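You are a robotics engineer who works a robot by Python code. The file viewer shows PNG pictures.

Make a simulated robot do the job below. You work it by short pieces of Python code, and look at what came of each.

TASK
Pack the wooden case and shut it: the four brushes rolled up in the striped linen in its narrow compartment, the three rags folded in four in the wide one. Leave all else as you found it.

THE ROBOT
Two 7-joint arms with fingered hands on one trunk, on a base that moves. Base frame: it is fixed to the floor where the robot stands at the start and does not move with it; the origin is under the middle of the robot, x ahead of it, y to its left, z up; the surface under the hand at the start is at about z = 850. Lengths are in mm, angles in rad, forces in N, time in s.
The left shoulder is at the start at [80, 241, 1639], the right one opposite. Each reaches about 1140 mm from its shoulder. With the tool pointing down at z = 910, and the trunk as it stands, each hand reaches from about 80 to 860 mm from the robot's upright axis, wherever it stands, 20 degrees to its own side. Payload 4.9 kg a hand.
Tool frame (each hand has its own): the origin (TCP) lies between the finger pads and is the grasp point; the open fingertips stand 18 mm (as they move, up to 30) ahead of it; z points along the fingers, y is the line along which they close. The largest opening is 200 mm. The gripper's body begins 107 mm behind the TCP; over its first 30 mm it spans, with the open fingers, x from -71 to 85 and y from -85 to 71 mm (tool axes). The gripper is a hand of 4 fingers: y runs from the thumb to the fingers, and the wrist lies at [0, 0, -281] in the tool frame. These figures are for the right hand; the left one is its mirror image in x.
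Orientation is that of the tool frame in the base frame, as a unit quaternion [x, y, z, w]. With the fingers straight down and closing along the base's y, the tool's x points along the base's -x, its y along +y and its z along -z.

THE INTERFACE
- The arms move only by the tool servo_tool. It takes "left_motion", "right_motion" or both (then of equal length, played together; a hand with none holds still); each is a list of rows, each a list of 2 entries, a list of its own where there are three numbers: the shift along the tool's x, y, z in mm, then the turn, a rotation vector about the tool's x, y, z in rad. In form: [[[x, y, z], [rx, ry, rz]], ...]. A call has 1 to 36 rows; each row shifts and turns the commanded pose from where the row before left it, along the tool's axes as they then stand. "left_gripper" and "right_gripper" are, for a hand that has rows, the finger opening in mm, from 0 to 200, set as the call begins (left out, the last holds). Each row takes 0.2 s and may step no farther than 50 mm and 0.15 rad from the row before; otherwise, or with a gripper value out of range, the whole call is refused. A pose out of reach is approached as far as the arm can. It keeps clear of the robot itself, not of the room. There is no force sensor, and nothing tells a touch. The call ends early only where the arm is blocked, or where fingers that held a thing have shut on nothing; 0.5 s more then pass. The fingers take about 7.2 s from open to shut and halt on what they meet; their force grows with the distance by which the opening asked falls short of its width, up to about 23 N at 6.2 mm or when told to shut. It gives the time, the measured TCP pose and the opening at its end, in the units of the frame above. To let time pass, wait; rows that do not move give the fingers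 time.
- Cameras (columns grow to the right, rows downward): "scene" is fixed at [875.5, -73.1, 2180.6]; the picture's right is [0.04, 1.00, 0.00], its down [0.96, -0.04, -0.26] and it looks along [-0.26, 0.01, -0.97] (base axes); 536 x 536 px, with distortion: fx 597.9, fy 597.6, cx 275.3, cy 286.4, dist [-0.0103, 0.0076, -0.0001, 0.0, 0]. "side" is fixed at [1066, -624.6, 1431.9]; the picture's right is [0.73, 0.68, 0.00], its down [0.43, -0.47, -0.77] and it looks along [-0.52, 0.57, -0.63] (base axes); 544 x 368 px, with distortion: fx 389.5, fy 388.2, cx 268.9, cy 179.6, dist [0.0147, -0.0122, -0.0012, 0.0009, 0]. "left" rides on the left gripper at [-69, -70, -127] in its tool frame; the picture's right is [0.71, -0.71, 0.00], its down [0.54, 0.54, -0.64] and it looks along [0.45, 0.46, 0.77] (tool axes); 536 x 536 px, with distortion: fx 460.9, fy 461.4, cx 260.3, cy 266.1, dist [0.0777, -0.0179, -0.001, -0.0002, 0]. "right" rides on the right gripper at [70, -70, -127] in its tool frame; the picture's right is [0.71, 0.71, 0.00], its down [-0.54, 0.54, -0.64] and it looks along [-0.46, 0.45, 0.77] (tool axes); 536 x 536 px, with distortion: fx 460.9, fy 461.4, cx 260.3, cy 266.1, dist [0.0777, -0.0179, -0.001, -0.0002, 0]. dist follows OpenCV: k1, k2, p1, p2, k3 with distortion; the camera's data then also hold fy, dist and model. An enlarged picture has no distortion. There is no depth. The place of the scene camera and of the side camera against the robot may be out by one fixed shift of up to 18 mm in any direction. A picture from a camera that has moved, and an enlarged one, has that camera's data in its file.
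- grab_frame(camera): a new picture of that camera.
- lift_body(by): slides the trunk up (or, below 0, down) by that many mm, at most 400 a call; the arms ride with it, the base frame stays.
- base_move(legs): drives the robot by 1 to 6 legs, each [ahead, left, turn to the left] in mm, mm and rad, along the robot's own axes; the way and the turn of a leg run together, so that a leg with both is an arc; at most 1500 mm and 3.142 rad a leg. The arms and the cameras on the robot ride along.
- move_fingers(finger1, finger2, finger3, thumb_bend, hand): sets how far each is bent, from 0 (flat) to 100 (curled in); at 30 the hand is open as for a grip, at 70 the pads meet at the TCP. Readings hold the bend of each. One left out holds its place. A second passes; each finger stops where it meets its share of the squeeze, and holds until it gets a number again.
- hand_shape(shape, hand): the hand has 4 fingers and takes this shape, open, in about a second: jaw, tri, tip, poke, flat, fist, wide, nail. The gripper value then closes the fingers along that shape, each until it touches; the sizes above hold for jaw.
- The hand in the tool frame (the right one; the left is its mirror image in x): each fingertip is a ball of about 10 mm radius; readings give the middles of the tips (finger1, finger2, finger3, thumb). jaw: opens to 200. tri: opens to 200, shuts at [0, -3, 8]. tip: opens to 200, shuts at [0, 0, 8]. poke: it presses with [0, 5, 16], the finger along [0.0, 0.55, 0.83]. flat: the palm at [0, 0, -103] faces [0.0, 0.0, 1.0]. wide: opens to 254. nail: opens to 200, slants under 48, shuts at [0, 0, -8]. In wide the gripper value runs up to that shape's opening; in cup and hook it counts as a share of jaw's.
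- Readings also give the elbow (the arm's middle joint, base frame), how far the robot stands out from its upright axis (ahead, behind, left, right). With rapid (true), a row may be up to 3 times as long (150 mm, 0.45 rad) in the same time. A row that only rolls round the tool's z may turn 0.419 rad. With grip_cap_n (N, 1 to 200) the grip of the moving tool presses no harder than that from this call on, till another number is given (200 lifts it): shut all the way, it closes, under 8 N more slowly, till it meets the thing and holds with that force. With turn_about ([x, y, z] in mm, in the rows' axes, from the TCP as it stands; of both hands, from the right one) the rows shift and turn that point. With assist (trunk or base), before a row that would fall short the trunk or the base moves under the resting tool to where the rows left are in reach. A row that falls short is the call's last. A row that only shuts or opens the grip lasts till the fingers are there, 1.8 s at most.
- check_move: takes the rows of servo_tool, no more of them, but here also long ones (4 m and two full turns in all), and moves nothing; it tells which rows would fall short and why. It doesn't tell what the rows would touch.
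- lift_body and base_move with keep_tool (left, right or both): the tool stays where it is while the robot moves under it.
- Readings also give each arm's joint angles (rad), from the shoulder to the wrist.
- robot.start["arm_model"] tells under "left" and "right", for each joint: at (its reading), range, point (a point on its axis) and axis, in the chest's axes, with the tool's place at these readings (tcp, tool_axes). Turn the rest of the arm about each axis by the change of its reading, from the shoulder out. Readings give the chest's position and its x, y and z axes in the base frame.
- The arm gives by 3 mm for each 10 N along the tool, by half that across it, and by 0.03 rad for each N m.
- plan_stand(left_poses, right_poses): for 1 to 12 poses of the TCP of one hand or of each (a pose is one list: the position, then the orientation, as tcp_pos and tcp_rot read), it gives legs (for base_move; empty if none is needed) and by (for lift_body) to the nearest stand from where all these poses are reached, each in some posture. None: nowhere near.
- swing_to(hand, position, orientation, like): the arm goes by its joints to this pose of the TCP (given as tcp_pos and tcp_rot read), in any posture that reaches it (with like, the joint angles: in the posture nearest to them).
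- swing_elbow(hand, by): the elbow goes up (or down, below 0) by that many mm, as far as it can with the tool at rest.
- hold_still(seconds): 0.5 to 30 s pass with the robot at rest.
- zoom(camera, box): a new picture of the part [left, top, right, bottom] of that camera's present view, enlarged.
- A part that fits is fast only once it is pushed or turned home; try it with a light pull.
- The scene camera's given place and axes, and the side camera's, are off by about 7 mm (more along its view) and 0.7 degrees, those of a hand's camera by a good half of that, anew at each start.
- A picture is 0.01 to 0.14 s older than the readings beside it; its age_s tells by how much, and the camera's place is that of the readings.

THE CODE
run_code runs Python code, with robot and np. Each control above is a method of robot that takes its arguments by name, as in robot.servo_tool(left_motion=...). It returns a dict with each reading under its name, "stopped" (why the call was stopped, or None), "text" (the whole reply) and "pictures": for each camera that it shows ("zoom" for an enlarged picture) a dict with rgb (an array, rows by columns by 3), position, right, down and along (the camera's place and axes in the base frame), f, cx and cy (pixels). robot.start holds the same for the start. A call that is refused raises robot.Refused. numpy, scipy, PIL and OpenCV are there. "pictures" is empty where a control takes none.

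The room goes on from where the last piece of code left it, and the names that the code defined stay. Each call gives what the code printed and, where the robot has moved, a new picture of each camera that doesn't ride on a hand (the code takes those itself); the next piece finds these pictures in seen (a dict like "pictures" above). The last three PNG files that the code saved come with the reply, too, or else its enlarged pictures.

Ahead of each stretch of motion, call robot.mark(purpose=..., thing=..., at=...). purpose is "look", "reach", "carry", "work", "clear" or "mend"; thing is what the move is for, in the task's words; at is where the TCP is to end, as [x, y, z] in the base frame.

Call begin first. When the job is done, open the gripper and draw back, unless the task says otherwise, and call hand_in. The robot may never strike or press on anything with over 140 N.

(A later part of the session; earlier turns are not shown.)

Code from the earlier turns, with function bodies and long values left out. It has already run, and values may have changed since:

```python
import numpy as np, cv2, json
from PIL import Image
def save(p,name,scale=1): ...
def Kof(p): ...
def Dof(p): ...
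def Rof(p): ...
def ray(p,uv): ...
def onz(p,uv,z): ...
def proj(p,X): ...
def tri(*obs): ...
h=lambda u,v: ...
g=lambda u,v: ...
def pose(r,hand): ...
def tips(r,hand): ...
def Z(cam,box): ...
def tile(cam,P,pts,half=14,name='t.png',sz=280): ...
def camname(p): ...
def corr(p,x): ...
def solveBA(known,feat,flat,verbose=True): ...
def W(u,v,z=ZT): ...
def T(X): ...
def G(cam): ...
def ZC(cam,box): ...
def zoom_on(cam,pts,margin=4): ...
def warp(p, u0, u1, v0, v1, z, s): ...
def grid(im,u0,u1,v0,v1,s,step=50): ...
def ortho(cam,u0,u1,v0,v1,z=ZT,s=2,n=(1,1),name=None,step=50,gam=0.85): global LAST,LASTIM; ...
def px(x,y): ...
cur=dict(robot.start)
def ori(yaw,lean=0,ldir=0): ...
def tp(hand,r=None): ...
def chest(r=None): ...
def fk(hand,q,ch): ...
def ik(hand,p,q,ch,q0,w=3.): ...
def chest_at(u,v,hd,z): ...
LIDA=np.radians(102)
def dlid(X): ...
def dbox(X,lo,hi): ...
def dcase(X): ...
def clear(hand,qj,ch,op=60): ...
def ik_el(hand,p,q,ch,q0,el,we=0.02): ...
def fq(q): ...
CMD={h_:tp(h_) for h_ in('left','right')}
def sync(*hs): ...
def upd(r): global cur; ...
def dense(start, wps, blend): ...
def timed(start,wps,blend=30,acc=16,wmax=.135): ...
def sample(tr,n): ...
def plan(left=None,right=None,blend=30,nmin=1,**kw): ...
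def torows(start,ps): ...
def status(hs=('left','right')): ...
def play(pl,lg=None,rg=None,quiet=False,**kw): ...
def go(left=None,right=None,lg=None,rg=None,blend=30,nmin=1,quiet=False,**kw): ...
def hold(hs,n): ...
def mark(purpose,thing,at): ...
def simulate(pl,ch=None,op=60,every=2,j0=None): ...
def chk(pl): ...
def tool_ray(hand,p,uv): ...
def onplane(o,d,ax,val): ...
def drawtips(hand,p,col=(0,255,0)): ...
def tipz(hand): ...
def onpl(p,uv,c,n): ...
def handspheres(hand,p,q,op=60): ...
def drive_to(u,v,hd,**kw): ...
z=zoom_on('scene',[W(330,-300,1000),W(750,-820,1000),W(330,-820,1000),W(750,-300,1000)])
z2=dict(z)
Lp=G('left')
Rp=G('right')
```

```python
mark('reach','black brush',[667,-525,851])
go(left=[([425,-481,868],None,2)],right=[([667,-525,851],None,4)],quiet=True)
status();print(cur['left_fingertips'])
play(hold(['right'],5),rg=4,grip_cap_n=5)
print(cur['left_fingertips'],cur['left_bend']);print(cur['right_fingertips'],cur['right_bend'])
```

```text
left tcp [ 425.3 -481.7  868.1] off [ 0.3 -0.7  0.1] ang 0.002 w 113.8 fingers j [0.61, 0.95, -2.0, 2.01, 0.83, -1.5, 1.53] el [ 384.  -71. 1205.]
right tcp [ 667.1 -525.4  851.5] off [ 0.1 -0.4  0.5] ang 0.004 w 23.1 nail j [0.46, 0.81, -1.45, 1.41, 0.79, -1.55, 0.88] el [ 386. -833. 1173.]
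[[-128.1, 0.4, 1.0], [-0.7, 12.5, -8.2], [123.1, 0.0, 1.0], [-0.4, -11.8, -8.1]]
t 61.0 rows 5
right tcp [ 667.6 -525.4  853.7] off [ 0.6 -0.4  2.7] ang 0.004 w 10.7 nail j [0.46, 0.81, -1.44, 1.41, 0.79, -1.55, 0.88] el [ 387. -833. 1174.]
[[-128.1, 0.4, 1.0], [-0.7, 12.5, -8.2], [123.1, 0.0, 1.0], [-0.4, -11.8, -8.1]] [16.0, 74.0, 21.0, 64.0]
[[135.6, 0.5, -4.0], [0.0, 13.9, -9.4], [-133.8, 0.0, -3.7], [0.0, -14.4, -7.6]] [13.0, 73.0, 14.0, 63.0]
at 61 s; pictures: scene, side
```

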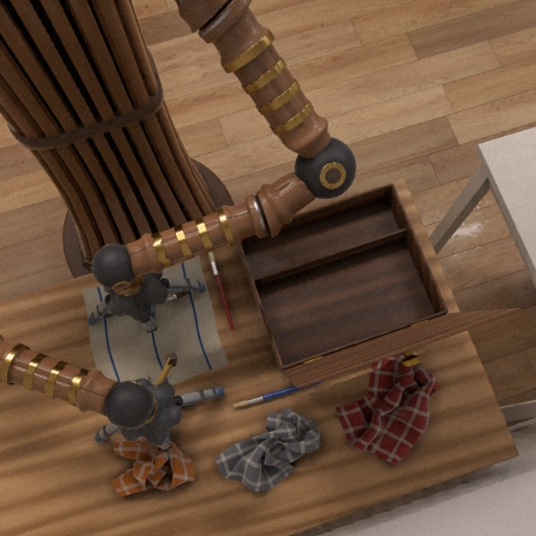

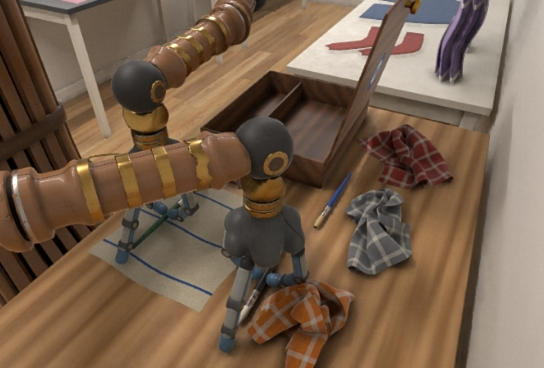

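```python
mark('carry','green brush',[425,-481,858])
go(left=[([425,-481,864],None,1)],grip_cap_n=12,nmin=4)
print(cur['left_fingertips'],cur['left_bend'],tipz('left'))
```

```text
t 62.2 rows 4
left tcp [ 425.5 -481.4  864.1] off [ 0.5 -0.4  0.1] ang 0.002 w 116.5 fingers j [0.61, 0.95, -2.01, 2.0, 0.82, -1.5, 1.53] el [ 383.  -71. 1203.]
[[-131.7, 0.4, -0.5], [-0.7, 12.5, -8.2], [131.7, 0.8, -4.2], [-0.4, -11.8, -8.1]] [15.0, 74.0, 15.0, 64.0] [[ 422.5 -613.1  864.8]
 [ 438.  -482.4  872.3]
 [ 429.6 -349.8  868.1]
 [ 413.7 -481.5  872.2]]
at 62 s; pictures: scene, side
```

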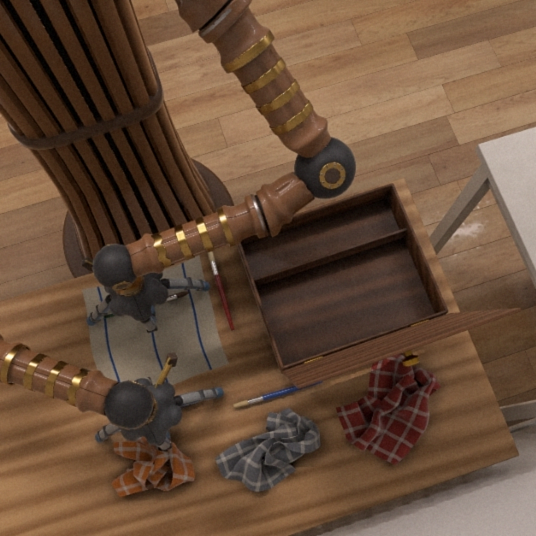

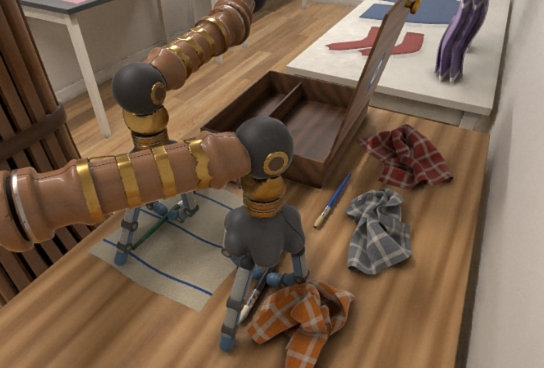

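```python
mark('clear','green brush',[425,-481,861])
go(left=[([425,-481,861],None,1)],lg=24,nmin=5,quiet=True)
print(cur['left_fingertips'],cur['left_shape'],cur['left_gripper_width'])
mark('carry','black brush',[660,-525,890])
go(right=[([667,-525,868],None,7),([660,-525,892],None,8)],left=[([425,-481,900],None,10)])
print(cur['right_fingertips'])
Lp=G('left');Rp=G('right')
Image.fromarray(np.hstack([drawtips('left',Lp),drawtips('right',Rp)])).save('a.png')
```

```text
[[-146.0, -0.5, -13.3], [0.3, 21.9, -8.0], [145.1, 0.2, -12.5], [-0.3, -22.1, -8.0]] nail 24.8
t 65.8 rows 6
left tcp [ 425.3 -481.8  900.5] off [ 0.3 -0.8  0.5] ang 0.004 w 24.8 nail j [0.61, 0.96, -1.96, 2.06, 0.86, -1.56, 1.55] el [ 389.  -68. 1212.]
right tcp [ 660.  -525.2  891.6] off [ 0.  -0.2 -0.4] ang 0.005 w 9.7 nail j [0.49, 0.83, -1.44, 1.51, 0.81, -1.62, 0.92] el [ 389. -844. 1181.]
[[121.4, 0.5, 4.3], [-0.6, 15.5, -7.6], [-121.0, 0.1, 3.2], [-0.5, -13.8, -9.4]]
at 66 s; pictures: scene, side, a.png
```

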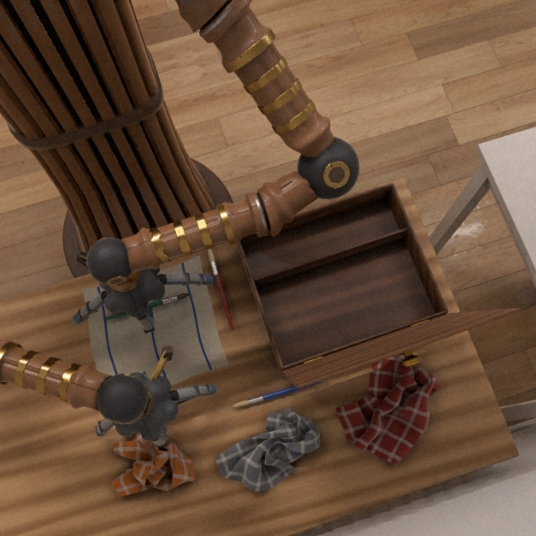

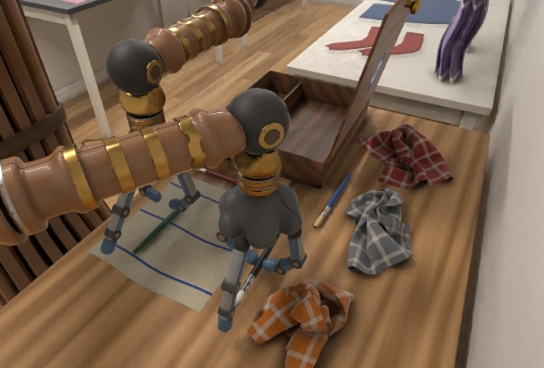

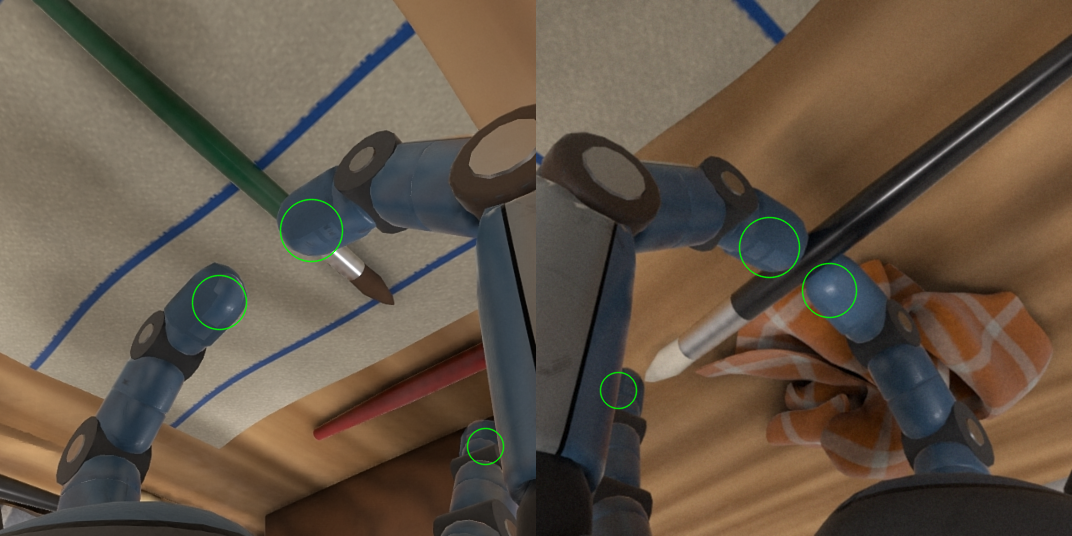

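```python
for uv in [(55,3),(200,146),(348,262),(393,303)]: print(T(onz(Lp,uv,858)))
upd(robot.hand_shape(shape='jaw',hand='left'))
mark('carry','black brush',[439,-487,868])
go(left=[([425,-460,960],None),([439,-250,985],ori(-46.5))],right=[([650,-525,910],None,6),([600,-520,915],None,15),([445,-487,905],ori(-1),30),([440,-487,885],None,10)],lg=44)
Rp=G('right');save(drawtips('right',Rp),'a.png',1.2)
ortho(Rp,380,500,-600,-360,z=858,s=4,name='b.png',step=20);
```

```text
[ 421.5 -575.8  858. ]
[ 427.3 -513.2  858. ]
[ 425.  -425.9  858. ]
[ 426.7 -388.7  858. ]
t 70.7 rows 15
left tcp [ 439.6 -250.4  984.9] off [ 0.6 -0.4 -0.1] ang 0.006 w 42.4 jaw j [1.07, 1.41, -2.09, 2.33, 1.08, -1.32, 0.55] el [ 313.  126. 1389.]
right tcp [ 440.  -486.7  884.8] off [-0.   0.3 -0.2] ang 0.007 w 9.2 nail j [0.77, 0.6, -1.8, 2.0, 0.61, -1.8, 1.25] el [ 281. -867. 1106.]
at 71 s; pictures: scene, side, a.png, b.png
```

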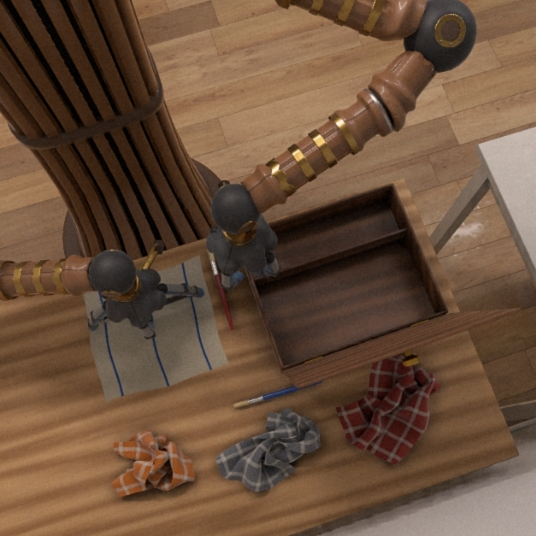

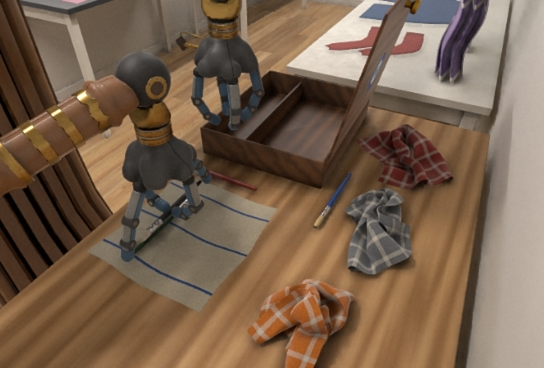

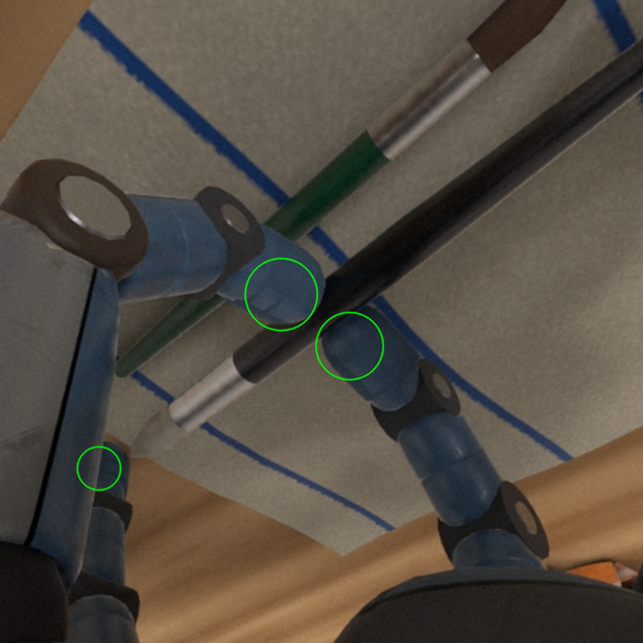

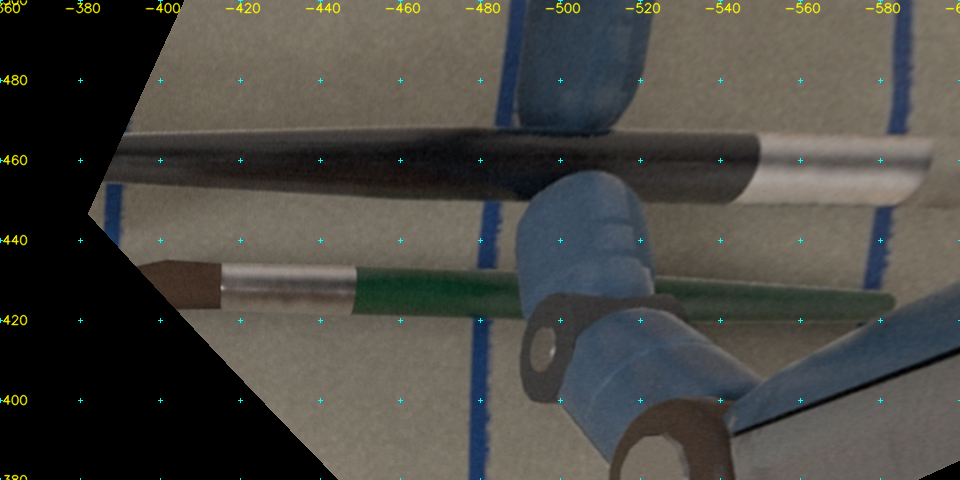

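```python
mark('carry','black brush',[439.5,-485,868])
go(right=[([439.5,-485,868],ori(-1.3),8)],quiet=True)
mark('clear','black brush',[560,-480,965])
play(hold(['right'],3),rg=22,grip_cap_n=200,quiet=True)
go(right=[([440,-485,900],None,20),([560,-490,965],ori(-20))],quiet=True)
upd(robot.hand_shape(shape='jaw',hand='right'))
mark('reach','red and blue brush',[439,-317,885])
go(left=[([439,-317,950],None,25),([439,-317.5,885],None,12)],right=[([660,-420,950],ori(-47),14),([704,-345,925],ori(-47.5),10)],rg=44,nmin=20)
Lp=G('left');Rp=G('right')
Image.fromarray(np.hstack([drawtips('left',Lp),drawtips('right',Rp)])).save('a.png')
ortho('scene',330,620,-640,-330,z=858,s=2.5,name='b.png',step=20);
print(clear('right',cur['right_joint angles'],chest(),44),clear('left',cur['left_joint angles'],chest(),44))
```

```text
t 80.9 rows 20
left tcp [ 439.6 -317.2  884.9] off [ 0.6  0.3 -0.1] ang 0.003 w 42.4 jaw j [0.91, 1.23, -2.2, 2.15, 0.91, -1.29, 0.64] el [ 353.   63. 1308.]
right tcp [ 703.9 -343.9  924.8] off [-0.1  1.1 -0.2] ang 0.018 w 42.6 jaw j [-0.01, 0.95, -1.2, 1.11, 0.86, -1.56, 1.82] el [ 448. -681. 1233.]
{'lid_hand': -20, 'lid_arm': 56, 'case': 47, 'elbow': array([ 448., -676., 1233.])} {'lid_hand': 169, 'lid_arm': 243, 'case': 8, 'elbow': array([ 354.,   67., 1306.])}
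at 81 s; pictures: scene, side, a.png, b.png
```

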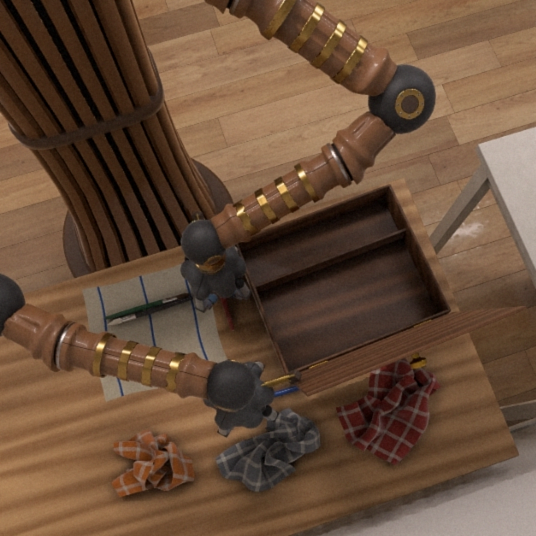

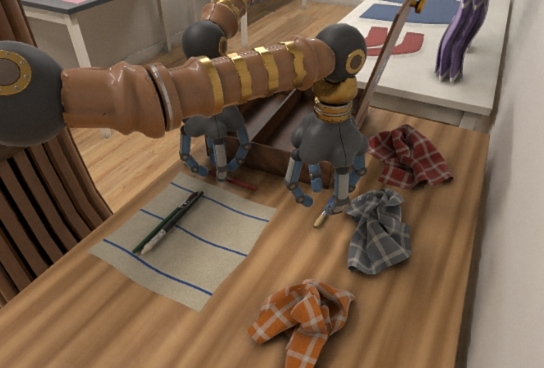

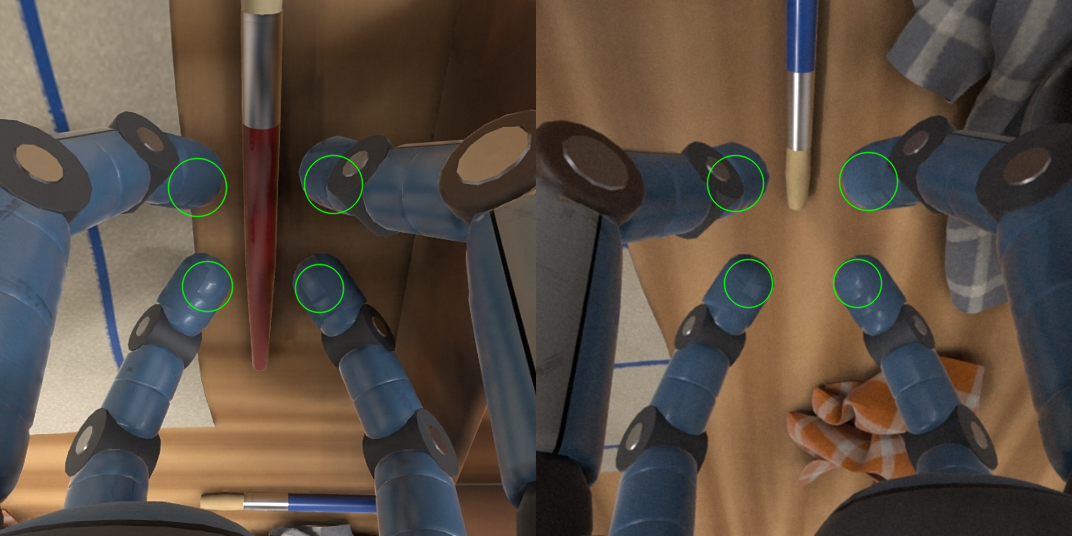

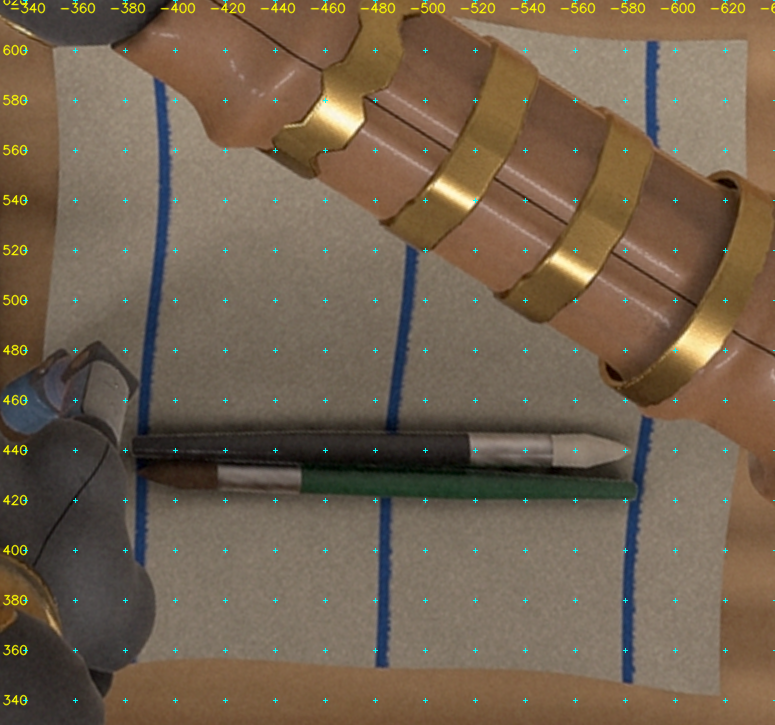

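```python
mark('mend','wooden case',[704,-385,915])
go(right=[([704,-385,925],None,15),([704,-385,915],ori(42.5))],blend=10)
ortho('scene',330,720,-280,180,z=921,s=2,name='a.png',step=20);
ortho('scene',700,800,-280,200,z=1238,s=2,name='b.png',step=20);
```

```text
t 84.5 rows 16
right tcp [ 704.6 -385.4  914.3] off [ 0.6 -0.4 -0.7] ang 0.003 w 42.6 jaw j [0.11, 1.05, -1.46, 1.17, 1.04, -1.47, 0.32] el [ 468. -725. 1262.]
at 84 s; pictures: scene, side, a.png, b.png
```

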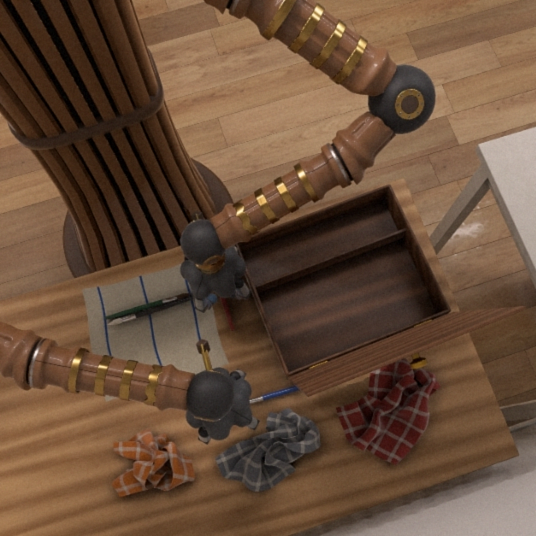

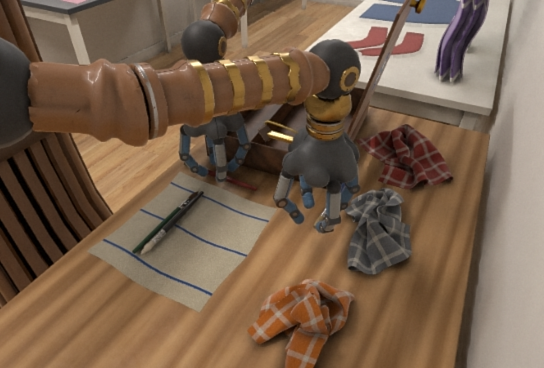

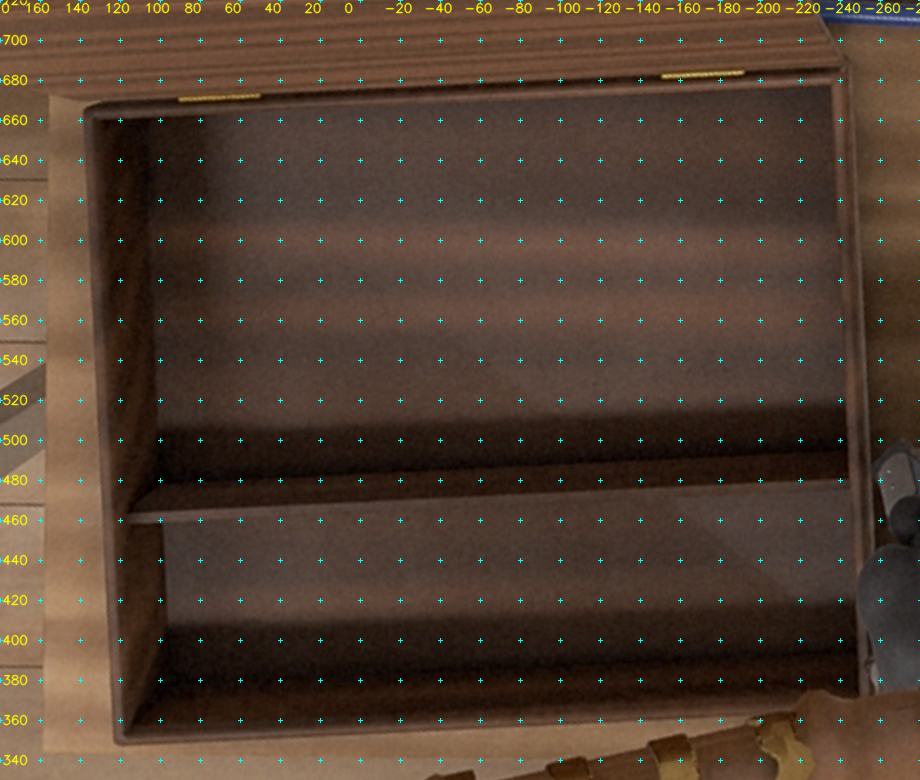

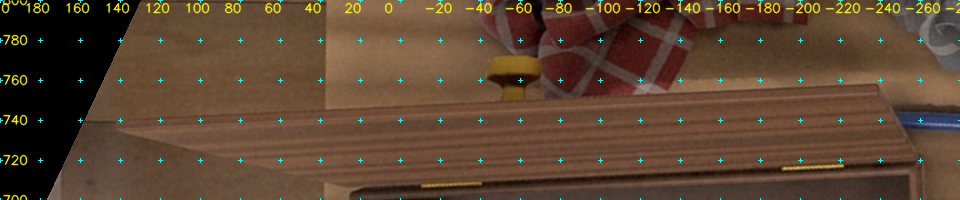

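```python
CASE=dict(c=np.array([517.,-60,0]),a=np.radians(2.8))
def tocase(X):
    X=np.atleast_2d(X)-CASE['c'];c,s=np.cos(CASE['a']),np.sin(CASE['a']);return np.c_[c*X[:,0]+s*X[:,1],-s*X[:,0]+c*X[:,1],X[:,2]]
def fromcase(a,b,z):
    c,s=np.cos(CASE['a']),np.sin(CASE['a']);return np.array([c*a-s*b,s*a+c*b,z])+CASE['c']
def dlid(X):
    X=tocase(X); e=np.array([-np.cos(LIDA),0,np.sin(LIDA)]); n=np.array([np.sin(LIDA),0,np.cos(LIDA)])
    d=X-np.array([161,0,921.]); a=d@e;b=d@n
    return np.linalg.norm(np.c_[a-np.clip(a,0,325),b-np.clip(b,-4,8),X[:,1]-np.clip(X[:,1],-191,191)],axis=1)
def dcase(X):
    X=tocase(X)
    bs=[([-161,-191,800],[-153,191,921]),([153,-191,800],[161,191,921]),([-161,-191,800],[161,-183,921]),([-161,183,800],[161,191,921]),([-49,-191,800],[-43,191,919]),([-161,-191,800],[161,191,858])]
    return np.min([dbox(X,a,b) for a,b in bs],axis=0)
def opof(hand,gv=None):
    f=np.array(cur[hand+'_fingertips']);ox=2*(max(abs(f[0,0]),abs(f[2,0]))-10);oy=2*(max(abs(f[1,1]),abs(f[3,1]))-10)
    if gv is not None:
        oy=max(oy,gv)
        if cur[hand+'_shape']=='jaw': ox=max(ox,gv)
    return (ox,oy)
def audit(pl,lg=None,rg=None,op=None):
    ch=chest();n=len(next(iter(pl.values())));res={};sp={}
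    for h_ in('left','right'):
        ps=pl.get(h_,[CMD[h_]]*n);qj=np.array(cur[h_+'_joint angles']);o=(op or {}).get(h_) or opof(h_,lg if h_=='left' else rg);sp[h_]=[];m=dict(lid=999,case=999,table=999,wall=999,ik=0)
        for i,(p,q) in enumerate(ps):
            if h_ in pl or i==0:
                if h_ in pl: qj,e=ik(h_,p,q,ch,qj);m['ik']=max(m['ik'],e)
                pts=fk(h_,qj,ch)[2];X,r=handspheres(h_,np.array(p,float),q,o)
                Xa=np.vstack([X,np.linspace(pts[3],pts[5],9)]);ra=np.r_[r,[52]+[42]*8]
            sp[h_].append((Xa,ra))
            m['lid']=min(m['lid'],(dlid(Xa)-ra).min());m['case']=min(m['case'],(dcase(Xa)-ra).min());m['table']=min(m['table'],(Xa[:,2]-ra-850).min());m['wall']=min(m['wall'],(1010-Xa[:,0]-ra).min())
        if h_ in pl: res[h_]={k:round(float(v)) for k,v in m.items()};res[h_]['j']=fq(qj)
    res['hands']=round(float(min((np.linalg.norm(a[:,None]-b[None],axis=2)-ra[:,None]-rb[None]).min() for (a,ra),(b,rb) in zip(sp['left'],sp['right']))))
    return res
def safe(pl,lg=None,rg=None,op=None,lim={},**kw):
    a=audit(pl,lg,rg,op);Lm=dict(lid=6,case=2,table=-6,wall=8,hands=6,ik=3);Lm.update(lim)
    bad=a['hands']<Lm['hands'] or any(a[h_][k]<Lm[k] for h_ in pl for k in('lid','case','table','wall')) or any(a[h_]['ik']>Lm['ik'] for h_ in pl)
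    if bad: print('NOT MOVED',a);raise RuntimeError('clearance')
    return play(pl,lg,rg,**kw)
def go(left=None,right=None,lg=None,rg=None,blend=30,nmin=1,**kw): return safe(plan(left,right,blend,nmin),lg,rg,**kw)
Rp=G('right');ortho(Rp,640,780,-420,-200,z=856.5,s=4,name='a.png',step=20);
pl=plan(left=[([441,-320,865],ori(-46.5,1,-90),5)],right=[([705,-328,890],ori(42.5),20),([705,-328,865],None,6)],blend=10)
print(audit(pl,op={'left':(34,34),'right':(40,40)}))
```

```text
{'left': {'lid': 183, 'case': 0, 'table': -3, 'wall': 497, 'ik': 0, 'j': [0.87, 1.21, -2.21, 2.09, 0.9, -1.28, 0.64]}, 'right': {'lid': 14, 'case': 20, 'table': -3, 'wall': 233, 'ik': 0, 'j': [-0.1, 1.04, -1.42, 0.88, 1.07, -1.34, 0.26]}, 'hands': 73}
at 84 s; pictures: a.png
```

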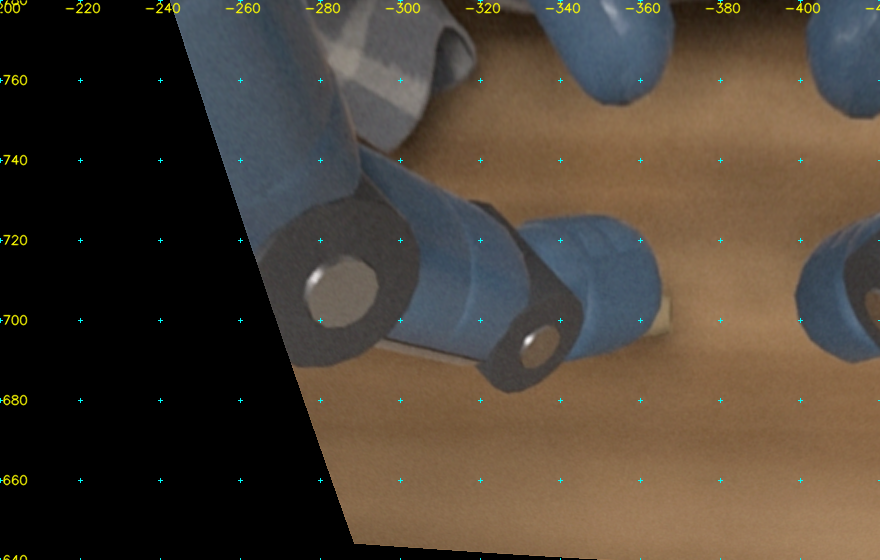

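```python
mark('reach','red and blue brush',[441,-320,865.5])
go(left=[([441,-320,878],ori(-46.5,1,-90),3),([441,-320,865.5],None,4)],right=[([705,-323,890],ori(42.5),20),([705,-323,865.5],None,6)],blend=10,lg=34,rg=38,op={'left':(34,34),'right':(40,40)},lim=dict(case=-1))
Lp=G('left');Rp=G('right')
Image.fromarray(np.hstack([drawtips('left',Lp),drawtips('right',Rp)])).save('a.png')
print(tipz('left'),tipz('right'))
```

```text
t 86.5 rows 8
left tcp [ 441.3 -320.6  869.1] off [ 0.3 -0.6  3.6] ang 0.004 w 34.2 jaw j [0.88, 1.21, -2.21, 2.11, 0.9, -1.29, 0.64] el [ 359.   53. 1298.]
right tcp [ 705.8 -322.9  869.1] off [0.8 0.1 3.6] ang 0.004 w 39.3 jaw j [-0.1, 1.04, -1.42, 0.89, 1.06, -1.35, 0.27] el [ 459. -644. 1261.]
[[ 423.2 -337.8  861.9]
 [ 458.9 -337.7  861.4]
 [ 460.  -302.8  861.7]
 [ 423.6 -301.8  861.2]] [[ 685.9 -302.1  860.3]
 [ 726.  -303.3  860.9]
 [ 724.9 -344.1  861.1]
 [ 684.8 -342.   861.1]]
at 86 s; pictures: scene, side, a.png
```

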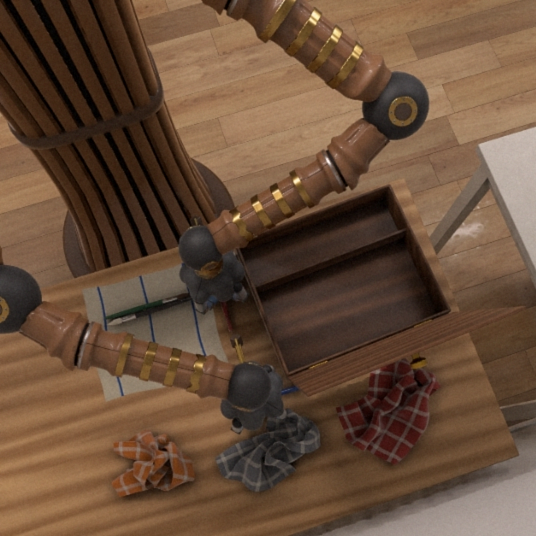

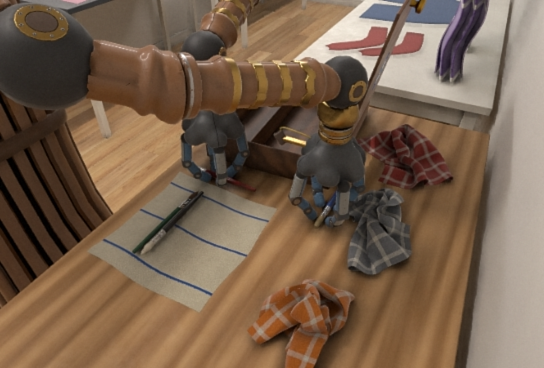

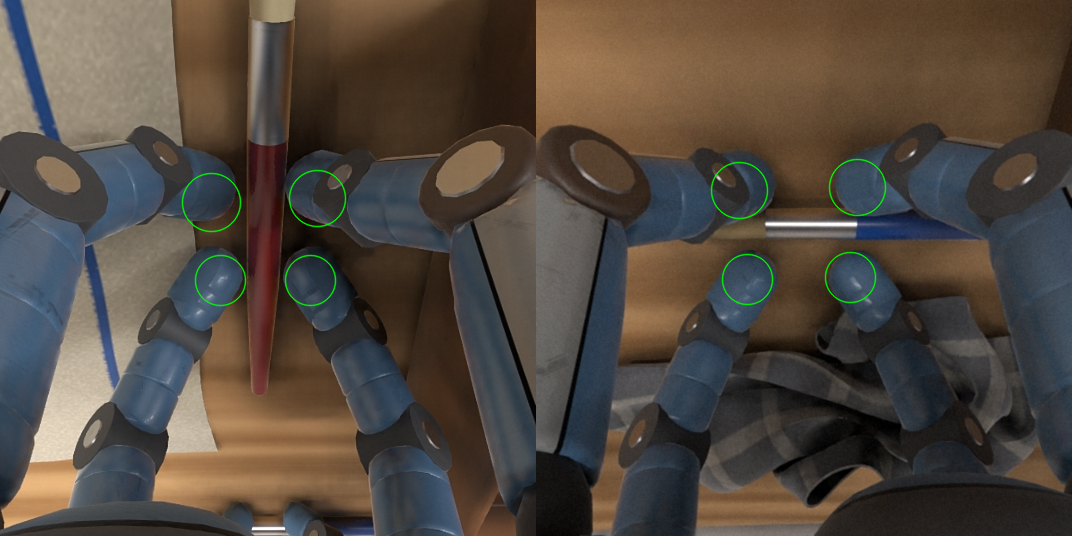

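```python
play(hold(['left','right'],6),lg=17,rg=17,grip_cap_n=8)
print(tipz('left'),tipz('right'))
mark('carry','red and blue brush',[441,-322,890])
go(left=[([441,-321,876],None,5),([441,-324,892],None,8)],right=[([705,-323,876],None,5),([705,-330,890],None,8)],lim=dict(case=-1))
print(cur['left_fingertips'],cur['right_fingertips'])
Lp=G('left');Rp=G('right')
Image.fromarray(np.hstack([drawtips('left',Lp),drawtips('right',Rp)])).save('a.png')
save(zoom_on('side',[W(340,-320,851),W(740,-150,851),W(740,-380,851),W(400,-320,920)]),'b.png',1.8)
```

```text
t 88.9 rows 6
left tcp [ 440.9 -321.4  868. ] off [-0.1 -1.4  2.5] ang 0.004 w 25.2 jaw j [0.88, 1.21, -2.21, 2.11, 0.9, -1.29, 0.64] el [ 358.   52. 1297.]
right tcp [ 705.5 -323.3  867.2] off [ 0.5 -0.3  1.7] ang 0.003 w 29.0 jaw j [-0.1, 1.04, -1.42, 0.89, 1.06, -1.35, 0.27] el [ 459. -642. 1260.]
[[ 429.7 -333.5  861. ]
 [ 451.6 -334.1  861.7]
 [ 453.8 -307.3  862.1]
 [ 427.8 -306.8  862.4]] [[ 692.7 -310.9  862.1]
 [ 719.5 -311.4  862.1]
 [ 718.1 -335.5  861.9]
 [ 691.1 -336.6  860.7]]
t 90.5 rows 5
left tcp [ 441.5 -324.   892.6] off [ 0.5 -0.   0.6] ang 0.002 w 25.8 jaw j [0.88, 1.23, -2.17, 2.15, 0.93, -1.32, 0.65] el [ 361.   56. 1308.]
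right tcp [ 704.6 -330.7  889.4] off [-0.4 -0.7 -0.6] ang 0.002 w 26.7 jaw j [-0.05, 1.05, -1.42, 0.98, 1.05, -1.4, 0.3] el [ 464. -663. 1263.]
[[-16.9, -1.2, 6.4], [-0.5, 17.4, 5.9], [17.1, 0.2, 6.8], [-0.3, -18.6, 5.0]] [[15.6, -1.6, 4.1], [-0.5, 15.5, 4.6], [-15.1, 0.0, 3.3], [-0.5, -17.1, 5.1]]
at 91 s; pictures: scene, side, a.png, b.png
```

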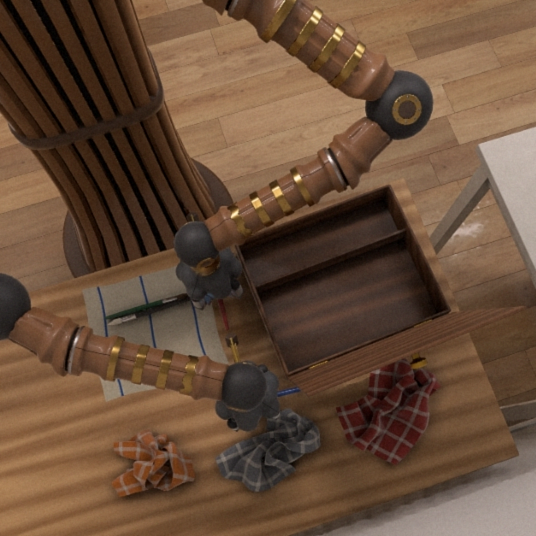

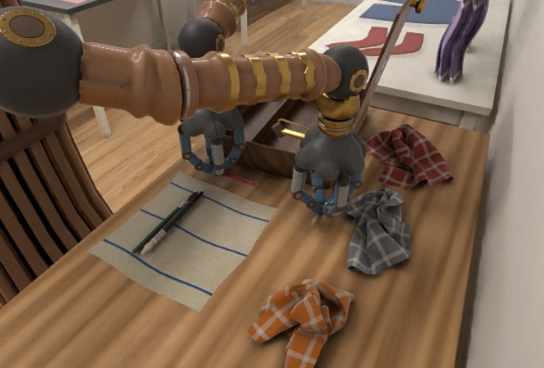

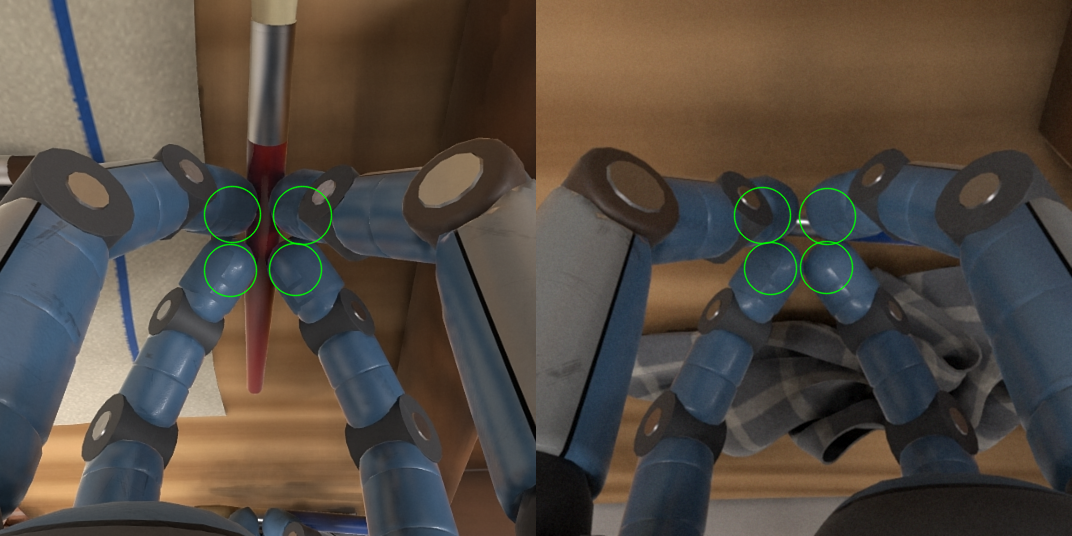

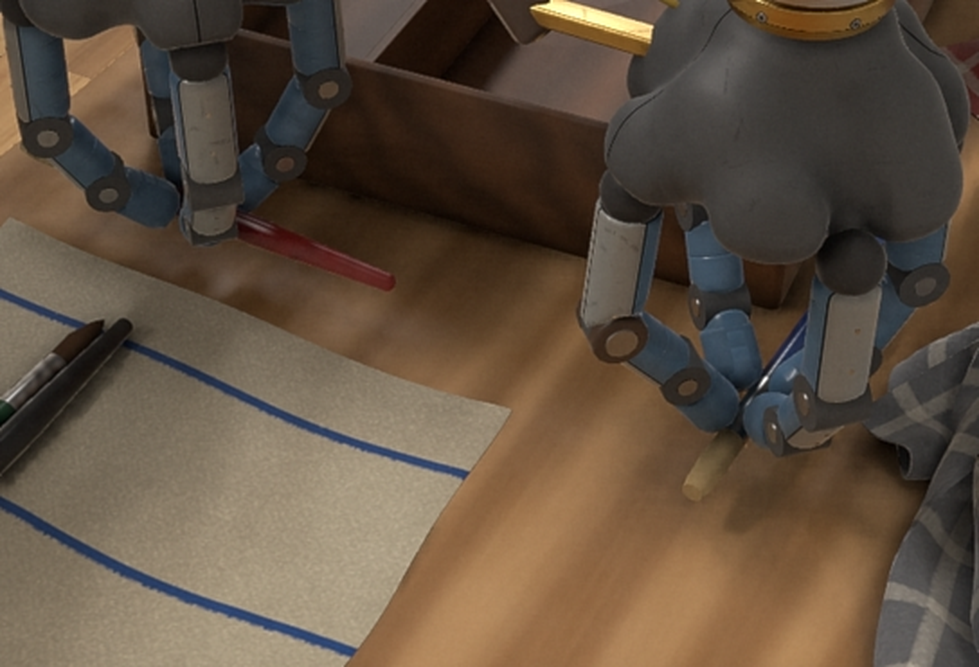

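```python
mark('carry','red brush',[453,-484,882])
go(left=[([445,-370,905],ori(-52),25),([453,-484,905],ori(-136.5),25),([453,-484,892],None,8)],right=[([700,-440,905],None,25),([650,-600,915],ori(44),25)],lim=dict(case=-1))
Lp=G('left')
save(drawtips('left',Lp),'a.png')
ortho(Lp,400,520,-600,-380,z=858,s=4,name='b.png',step=20);
save(zoom_on('side',[W(400,-370,851),W(500,-370,851),W(500,-600,851),W(400,-600,900)]),'c.png',1.5)
```

```text
t 94.9 rows 16
left tcp [ 453.3 -484.2  892.1] off [ 0.3 -0.2  0.1] ang 0.005 w 24.8 jaw j [0.35, 1.39, -2.18, 1.99, 1.11, -1.11, -0.57] el [ 494. -124. 1375.]
right tcp [ 649.9 -600.4  915.1] off [-0.1 -0.4  0.1] ang 0.003 w 26.7 jaw j [0.68, 1.0, -1.65, 1.65, 0.99, -1.54, 0.23] el [ 392. -928. 1234.]
at 95 s; pictures: scene, side, a.png, b.png, c.png
```

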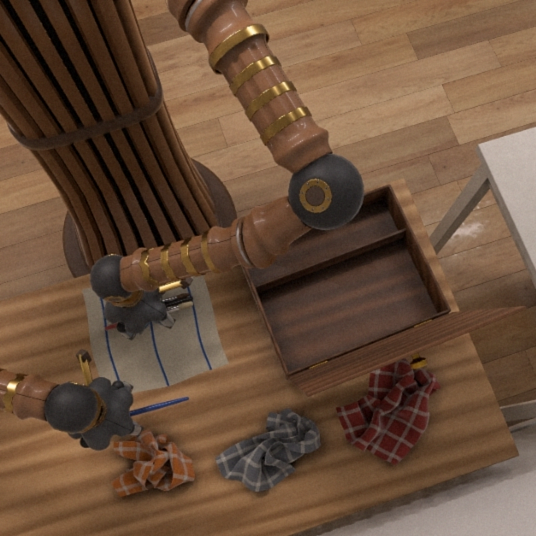

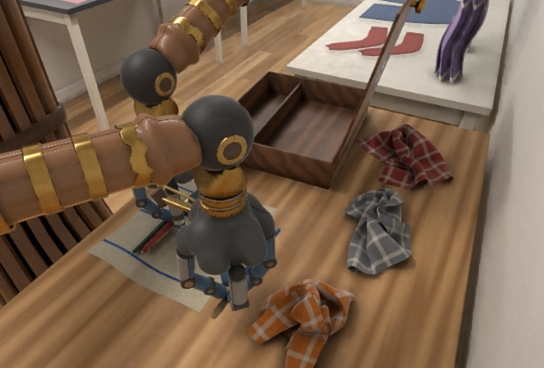

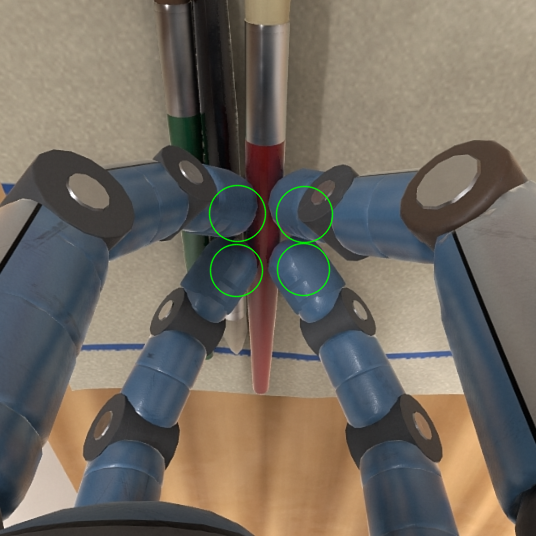

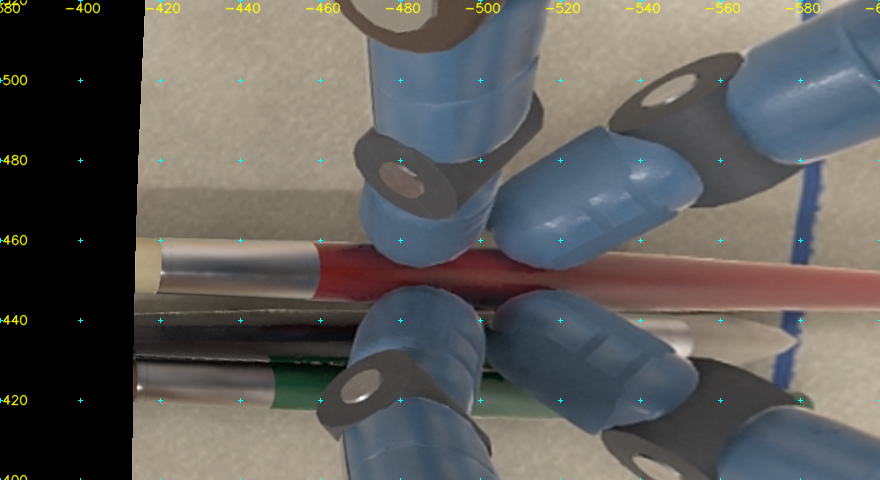

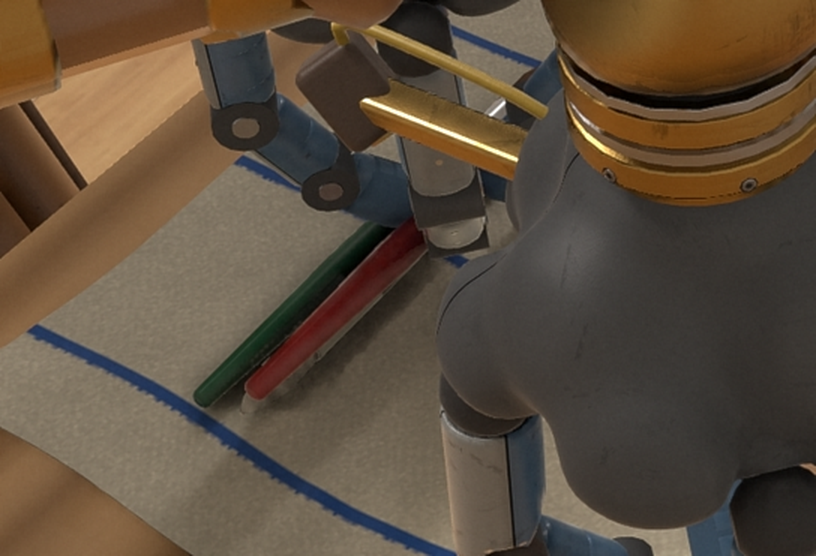

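```python
mark('carry','red brush',[451,-484,882])
go(left=[([451,-484,882],None,5)],quiet=True)
mark('clear','red brush',[400,-300,985])
play(hold(['left'],3),lg=34,grip_cap_n=200,quiet=True)
go(left=[([451,-484,910],None,15),([400,-300,985],ori(-60))],right=[([560,-560,915],ori(44.2),12),([445,-538,908],None,20)])
Rp=G('right')
save(drawtips('right',Rp),'a.png')
save(zoom_on('side',[W(400,-370,851),W(500,-370,851),W(500,-600,851),W(400,-600,900)]),'c.png',1.5)
ortho('scene',390,500,-620,-350,z=858,s=4,name='b.png',step=20);
```

```text
t 101.7 rows 15
left tcp [ 399.6 -299.3  985.1] off [-0.4  0.7  0.1] ang 0.005 w 33.8 jaw j [0.96, 1.4, -2.13, 2.4, 1.03, -1.33, 0.5] el [ 350.   97. 1384.]
right tcp [ 444.7 -538.1  907.1] off [-0.3 -0.1 -0.9] ang 0.002 w 26.7 jaw j [0.82, 0.86, -1.92, 2.1, 0.79, -1.67, 0.6] el [ 328. -938. 1175.]
at 102 s; pictures: scene, side, a.png, c.png, b.png
```

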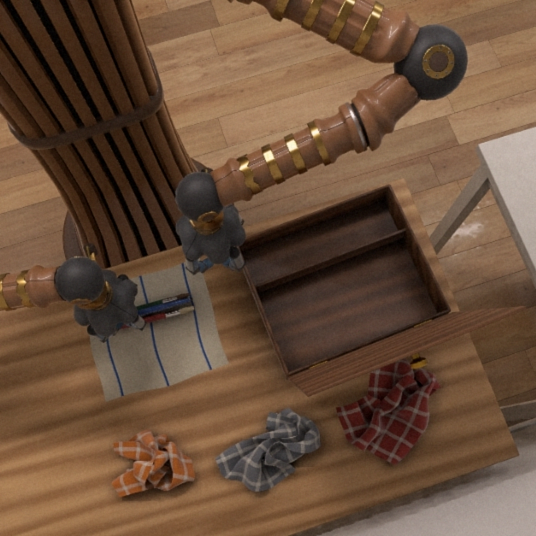

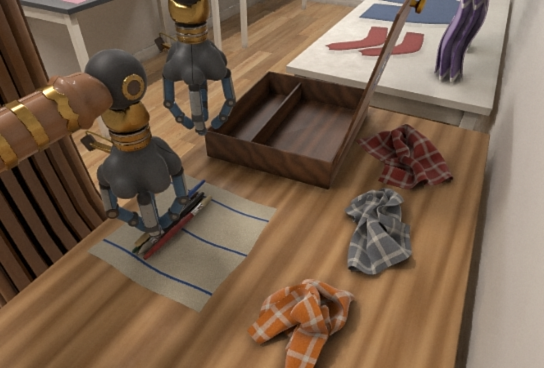

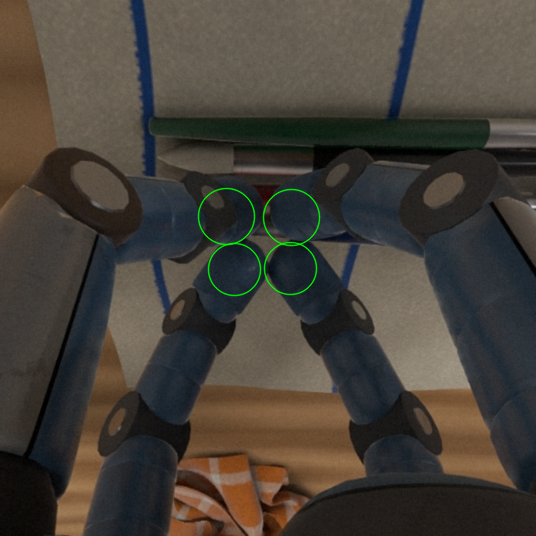

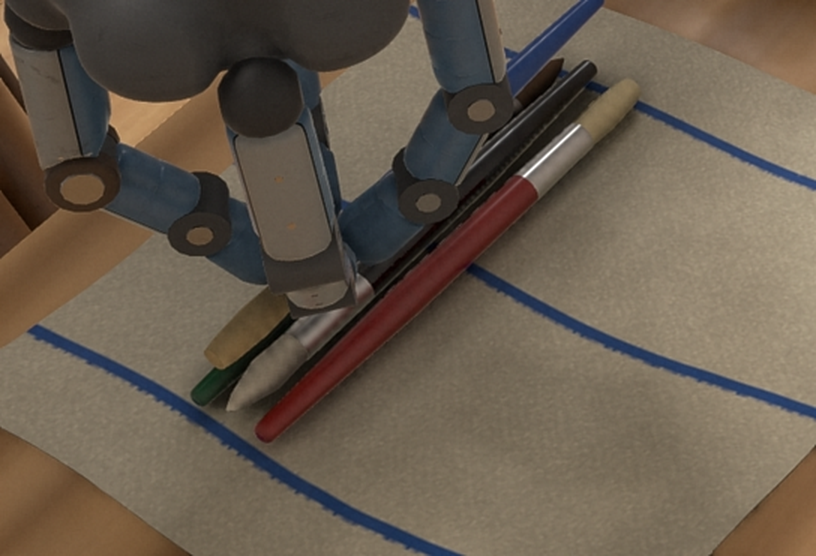

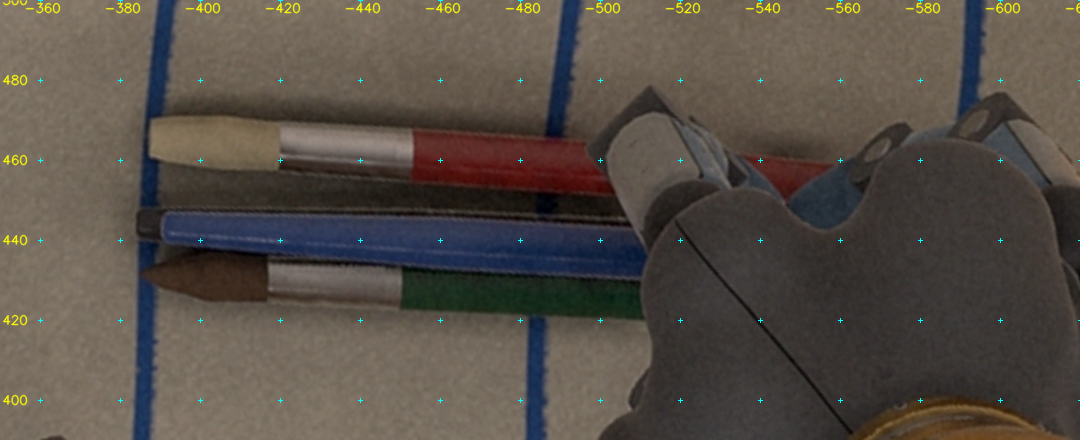

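```python
mark('carry','blue brush',[432.5,-537,880])
go(right=[([432.5,-537,895],ori(44.5),8),([432.5,-537,881],None,4)],quiet=True)
mark('clear','blue brush',[400,-690,965])
play(hold(['right'],3),rg=38,grip_cap_n=200,quiet=True)
go(right=[([432.5,-537,905],None,12),([400,-690,965],ori(45))])
ortho('scene',320,630,-650,-320,z=858,s=3,name='b.png',step=20);
save(zoom_on('side',[W(400,-370,851),W(500,-370,851),W(500,-600,851),W(400,-600,900)]),'c.png',1.5)
```

```text
t 106.7 rows 8
right tcp [ 399.7 -691.1  964.3] off [-0.3 -1.1 -0.7] ang 0.004 w 39.1 jaw j [1.23, 1.07, -2.07, 2.38, 0.88, -1.63, 0.47] el [  237. -1074.  1247.]
at 107 s; pictures: scene, side, b.png, c.png
```

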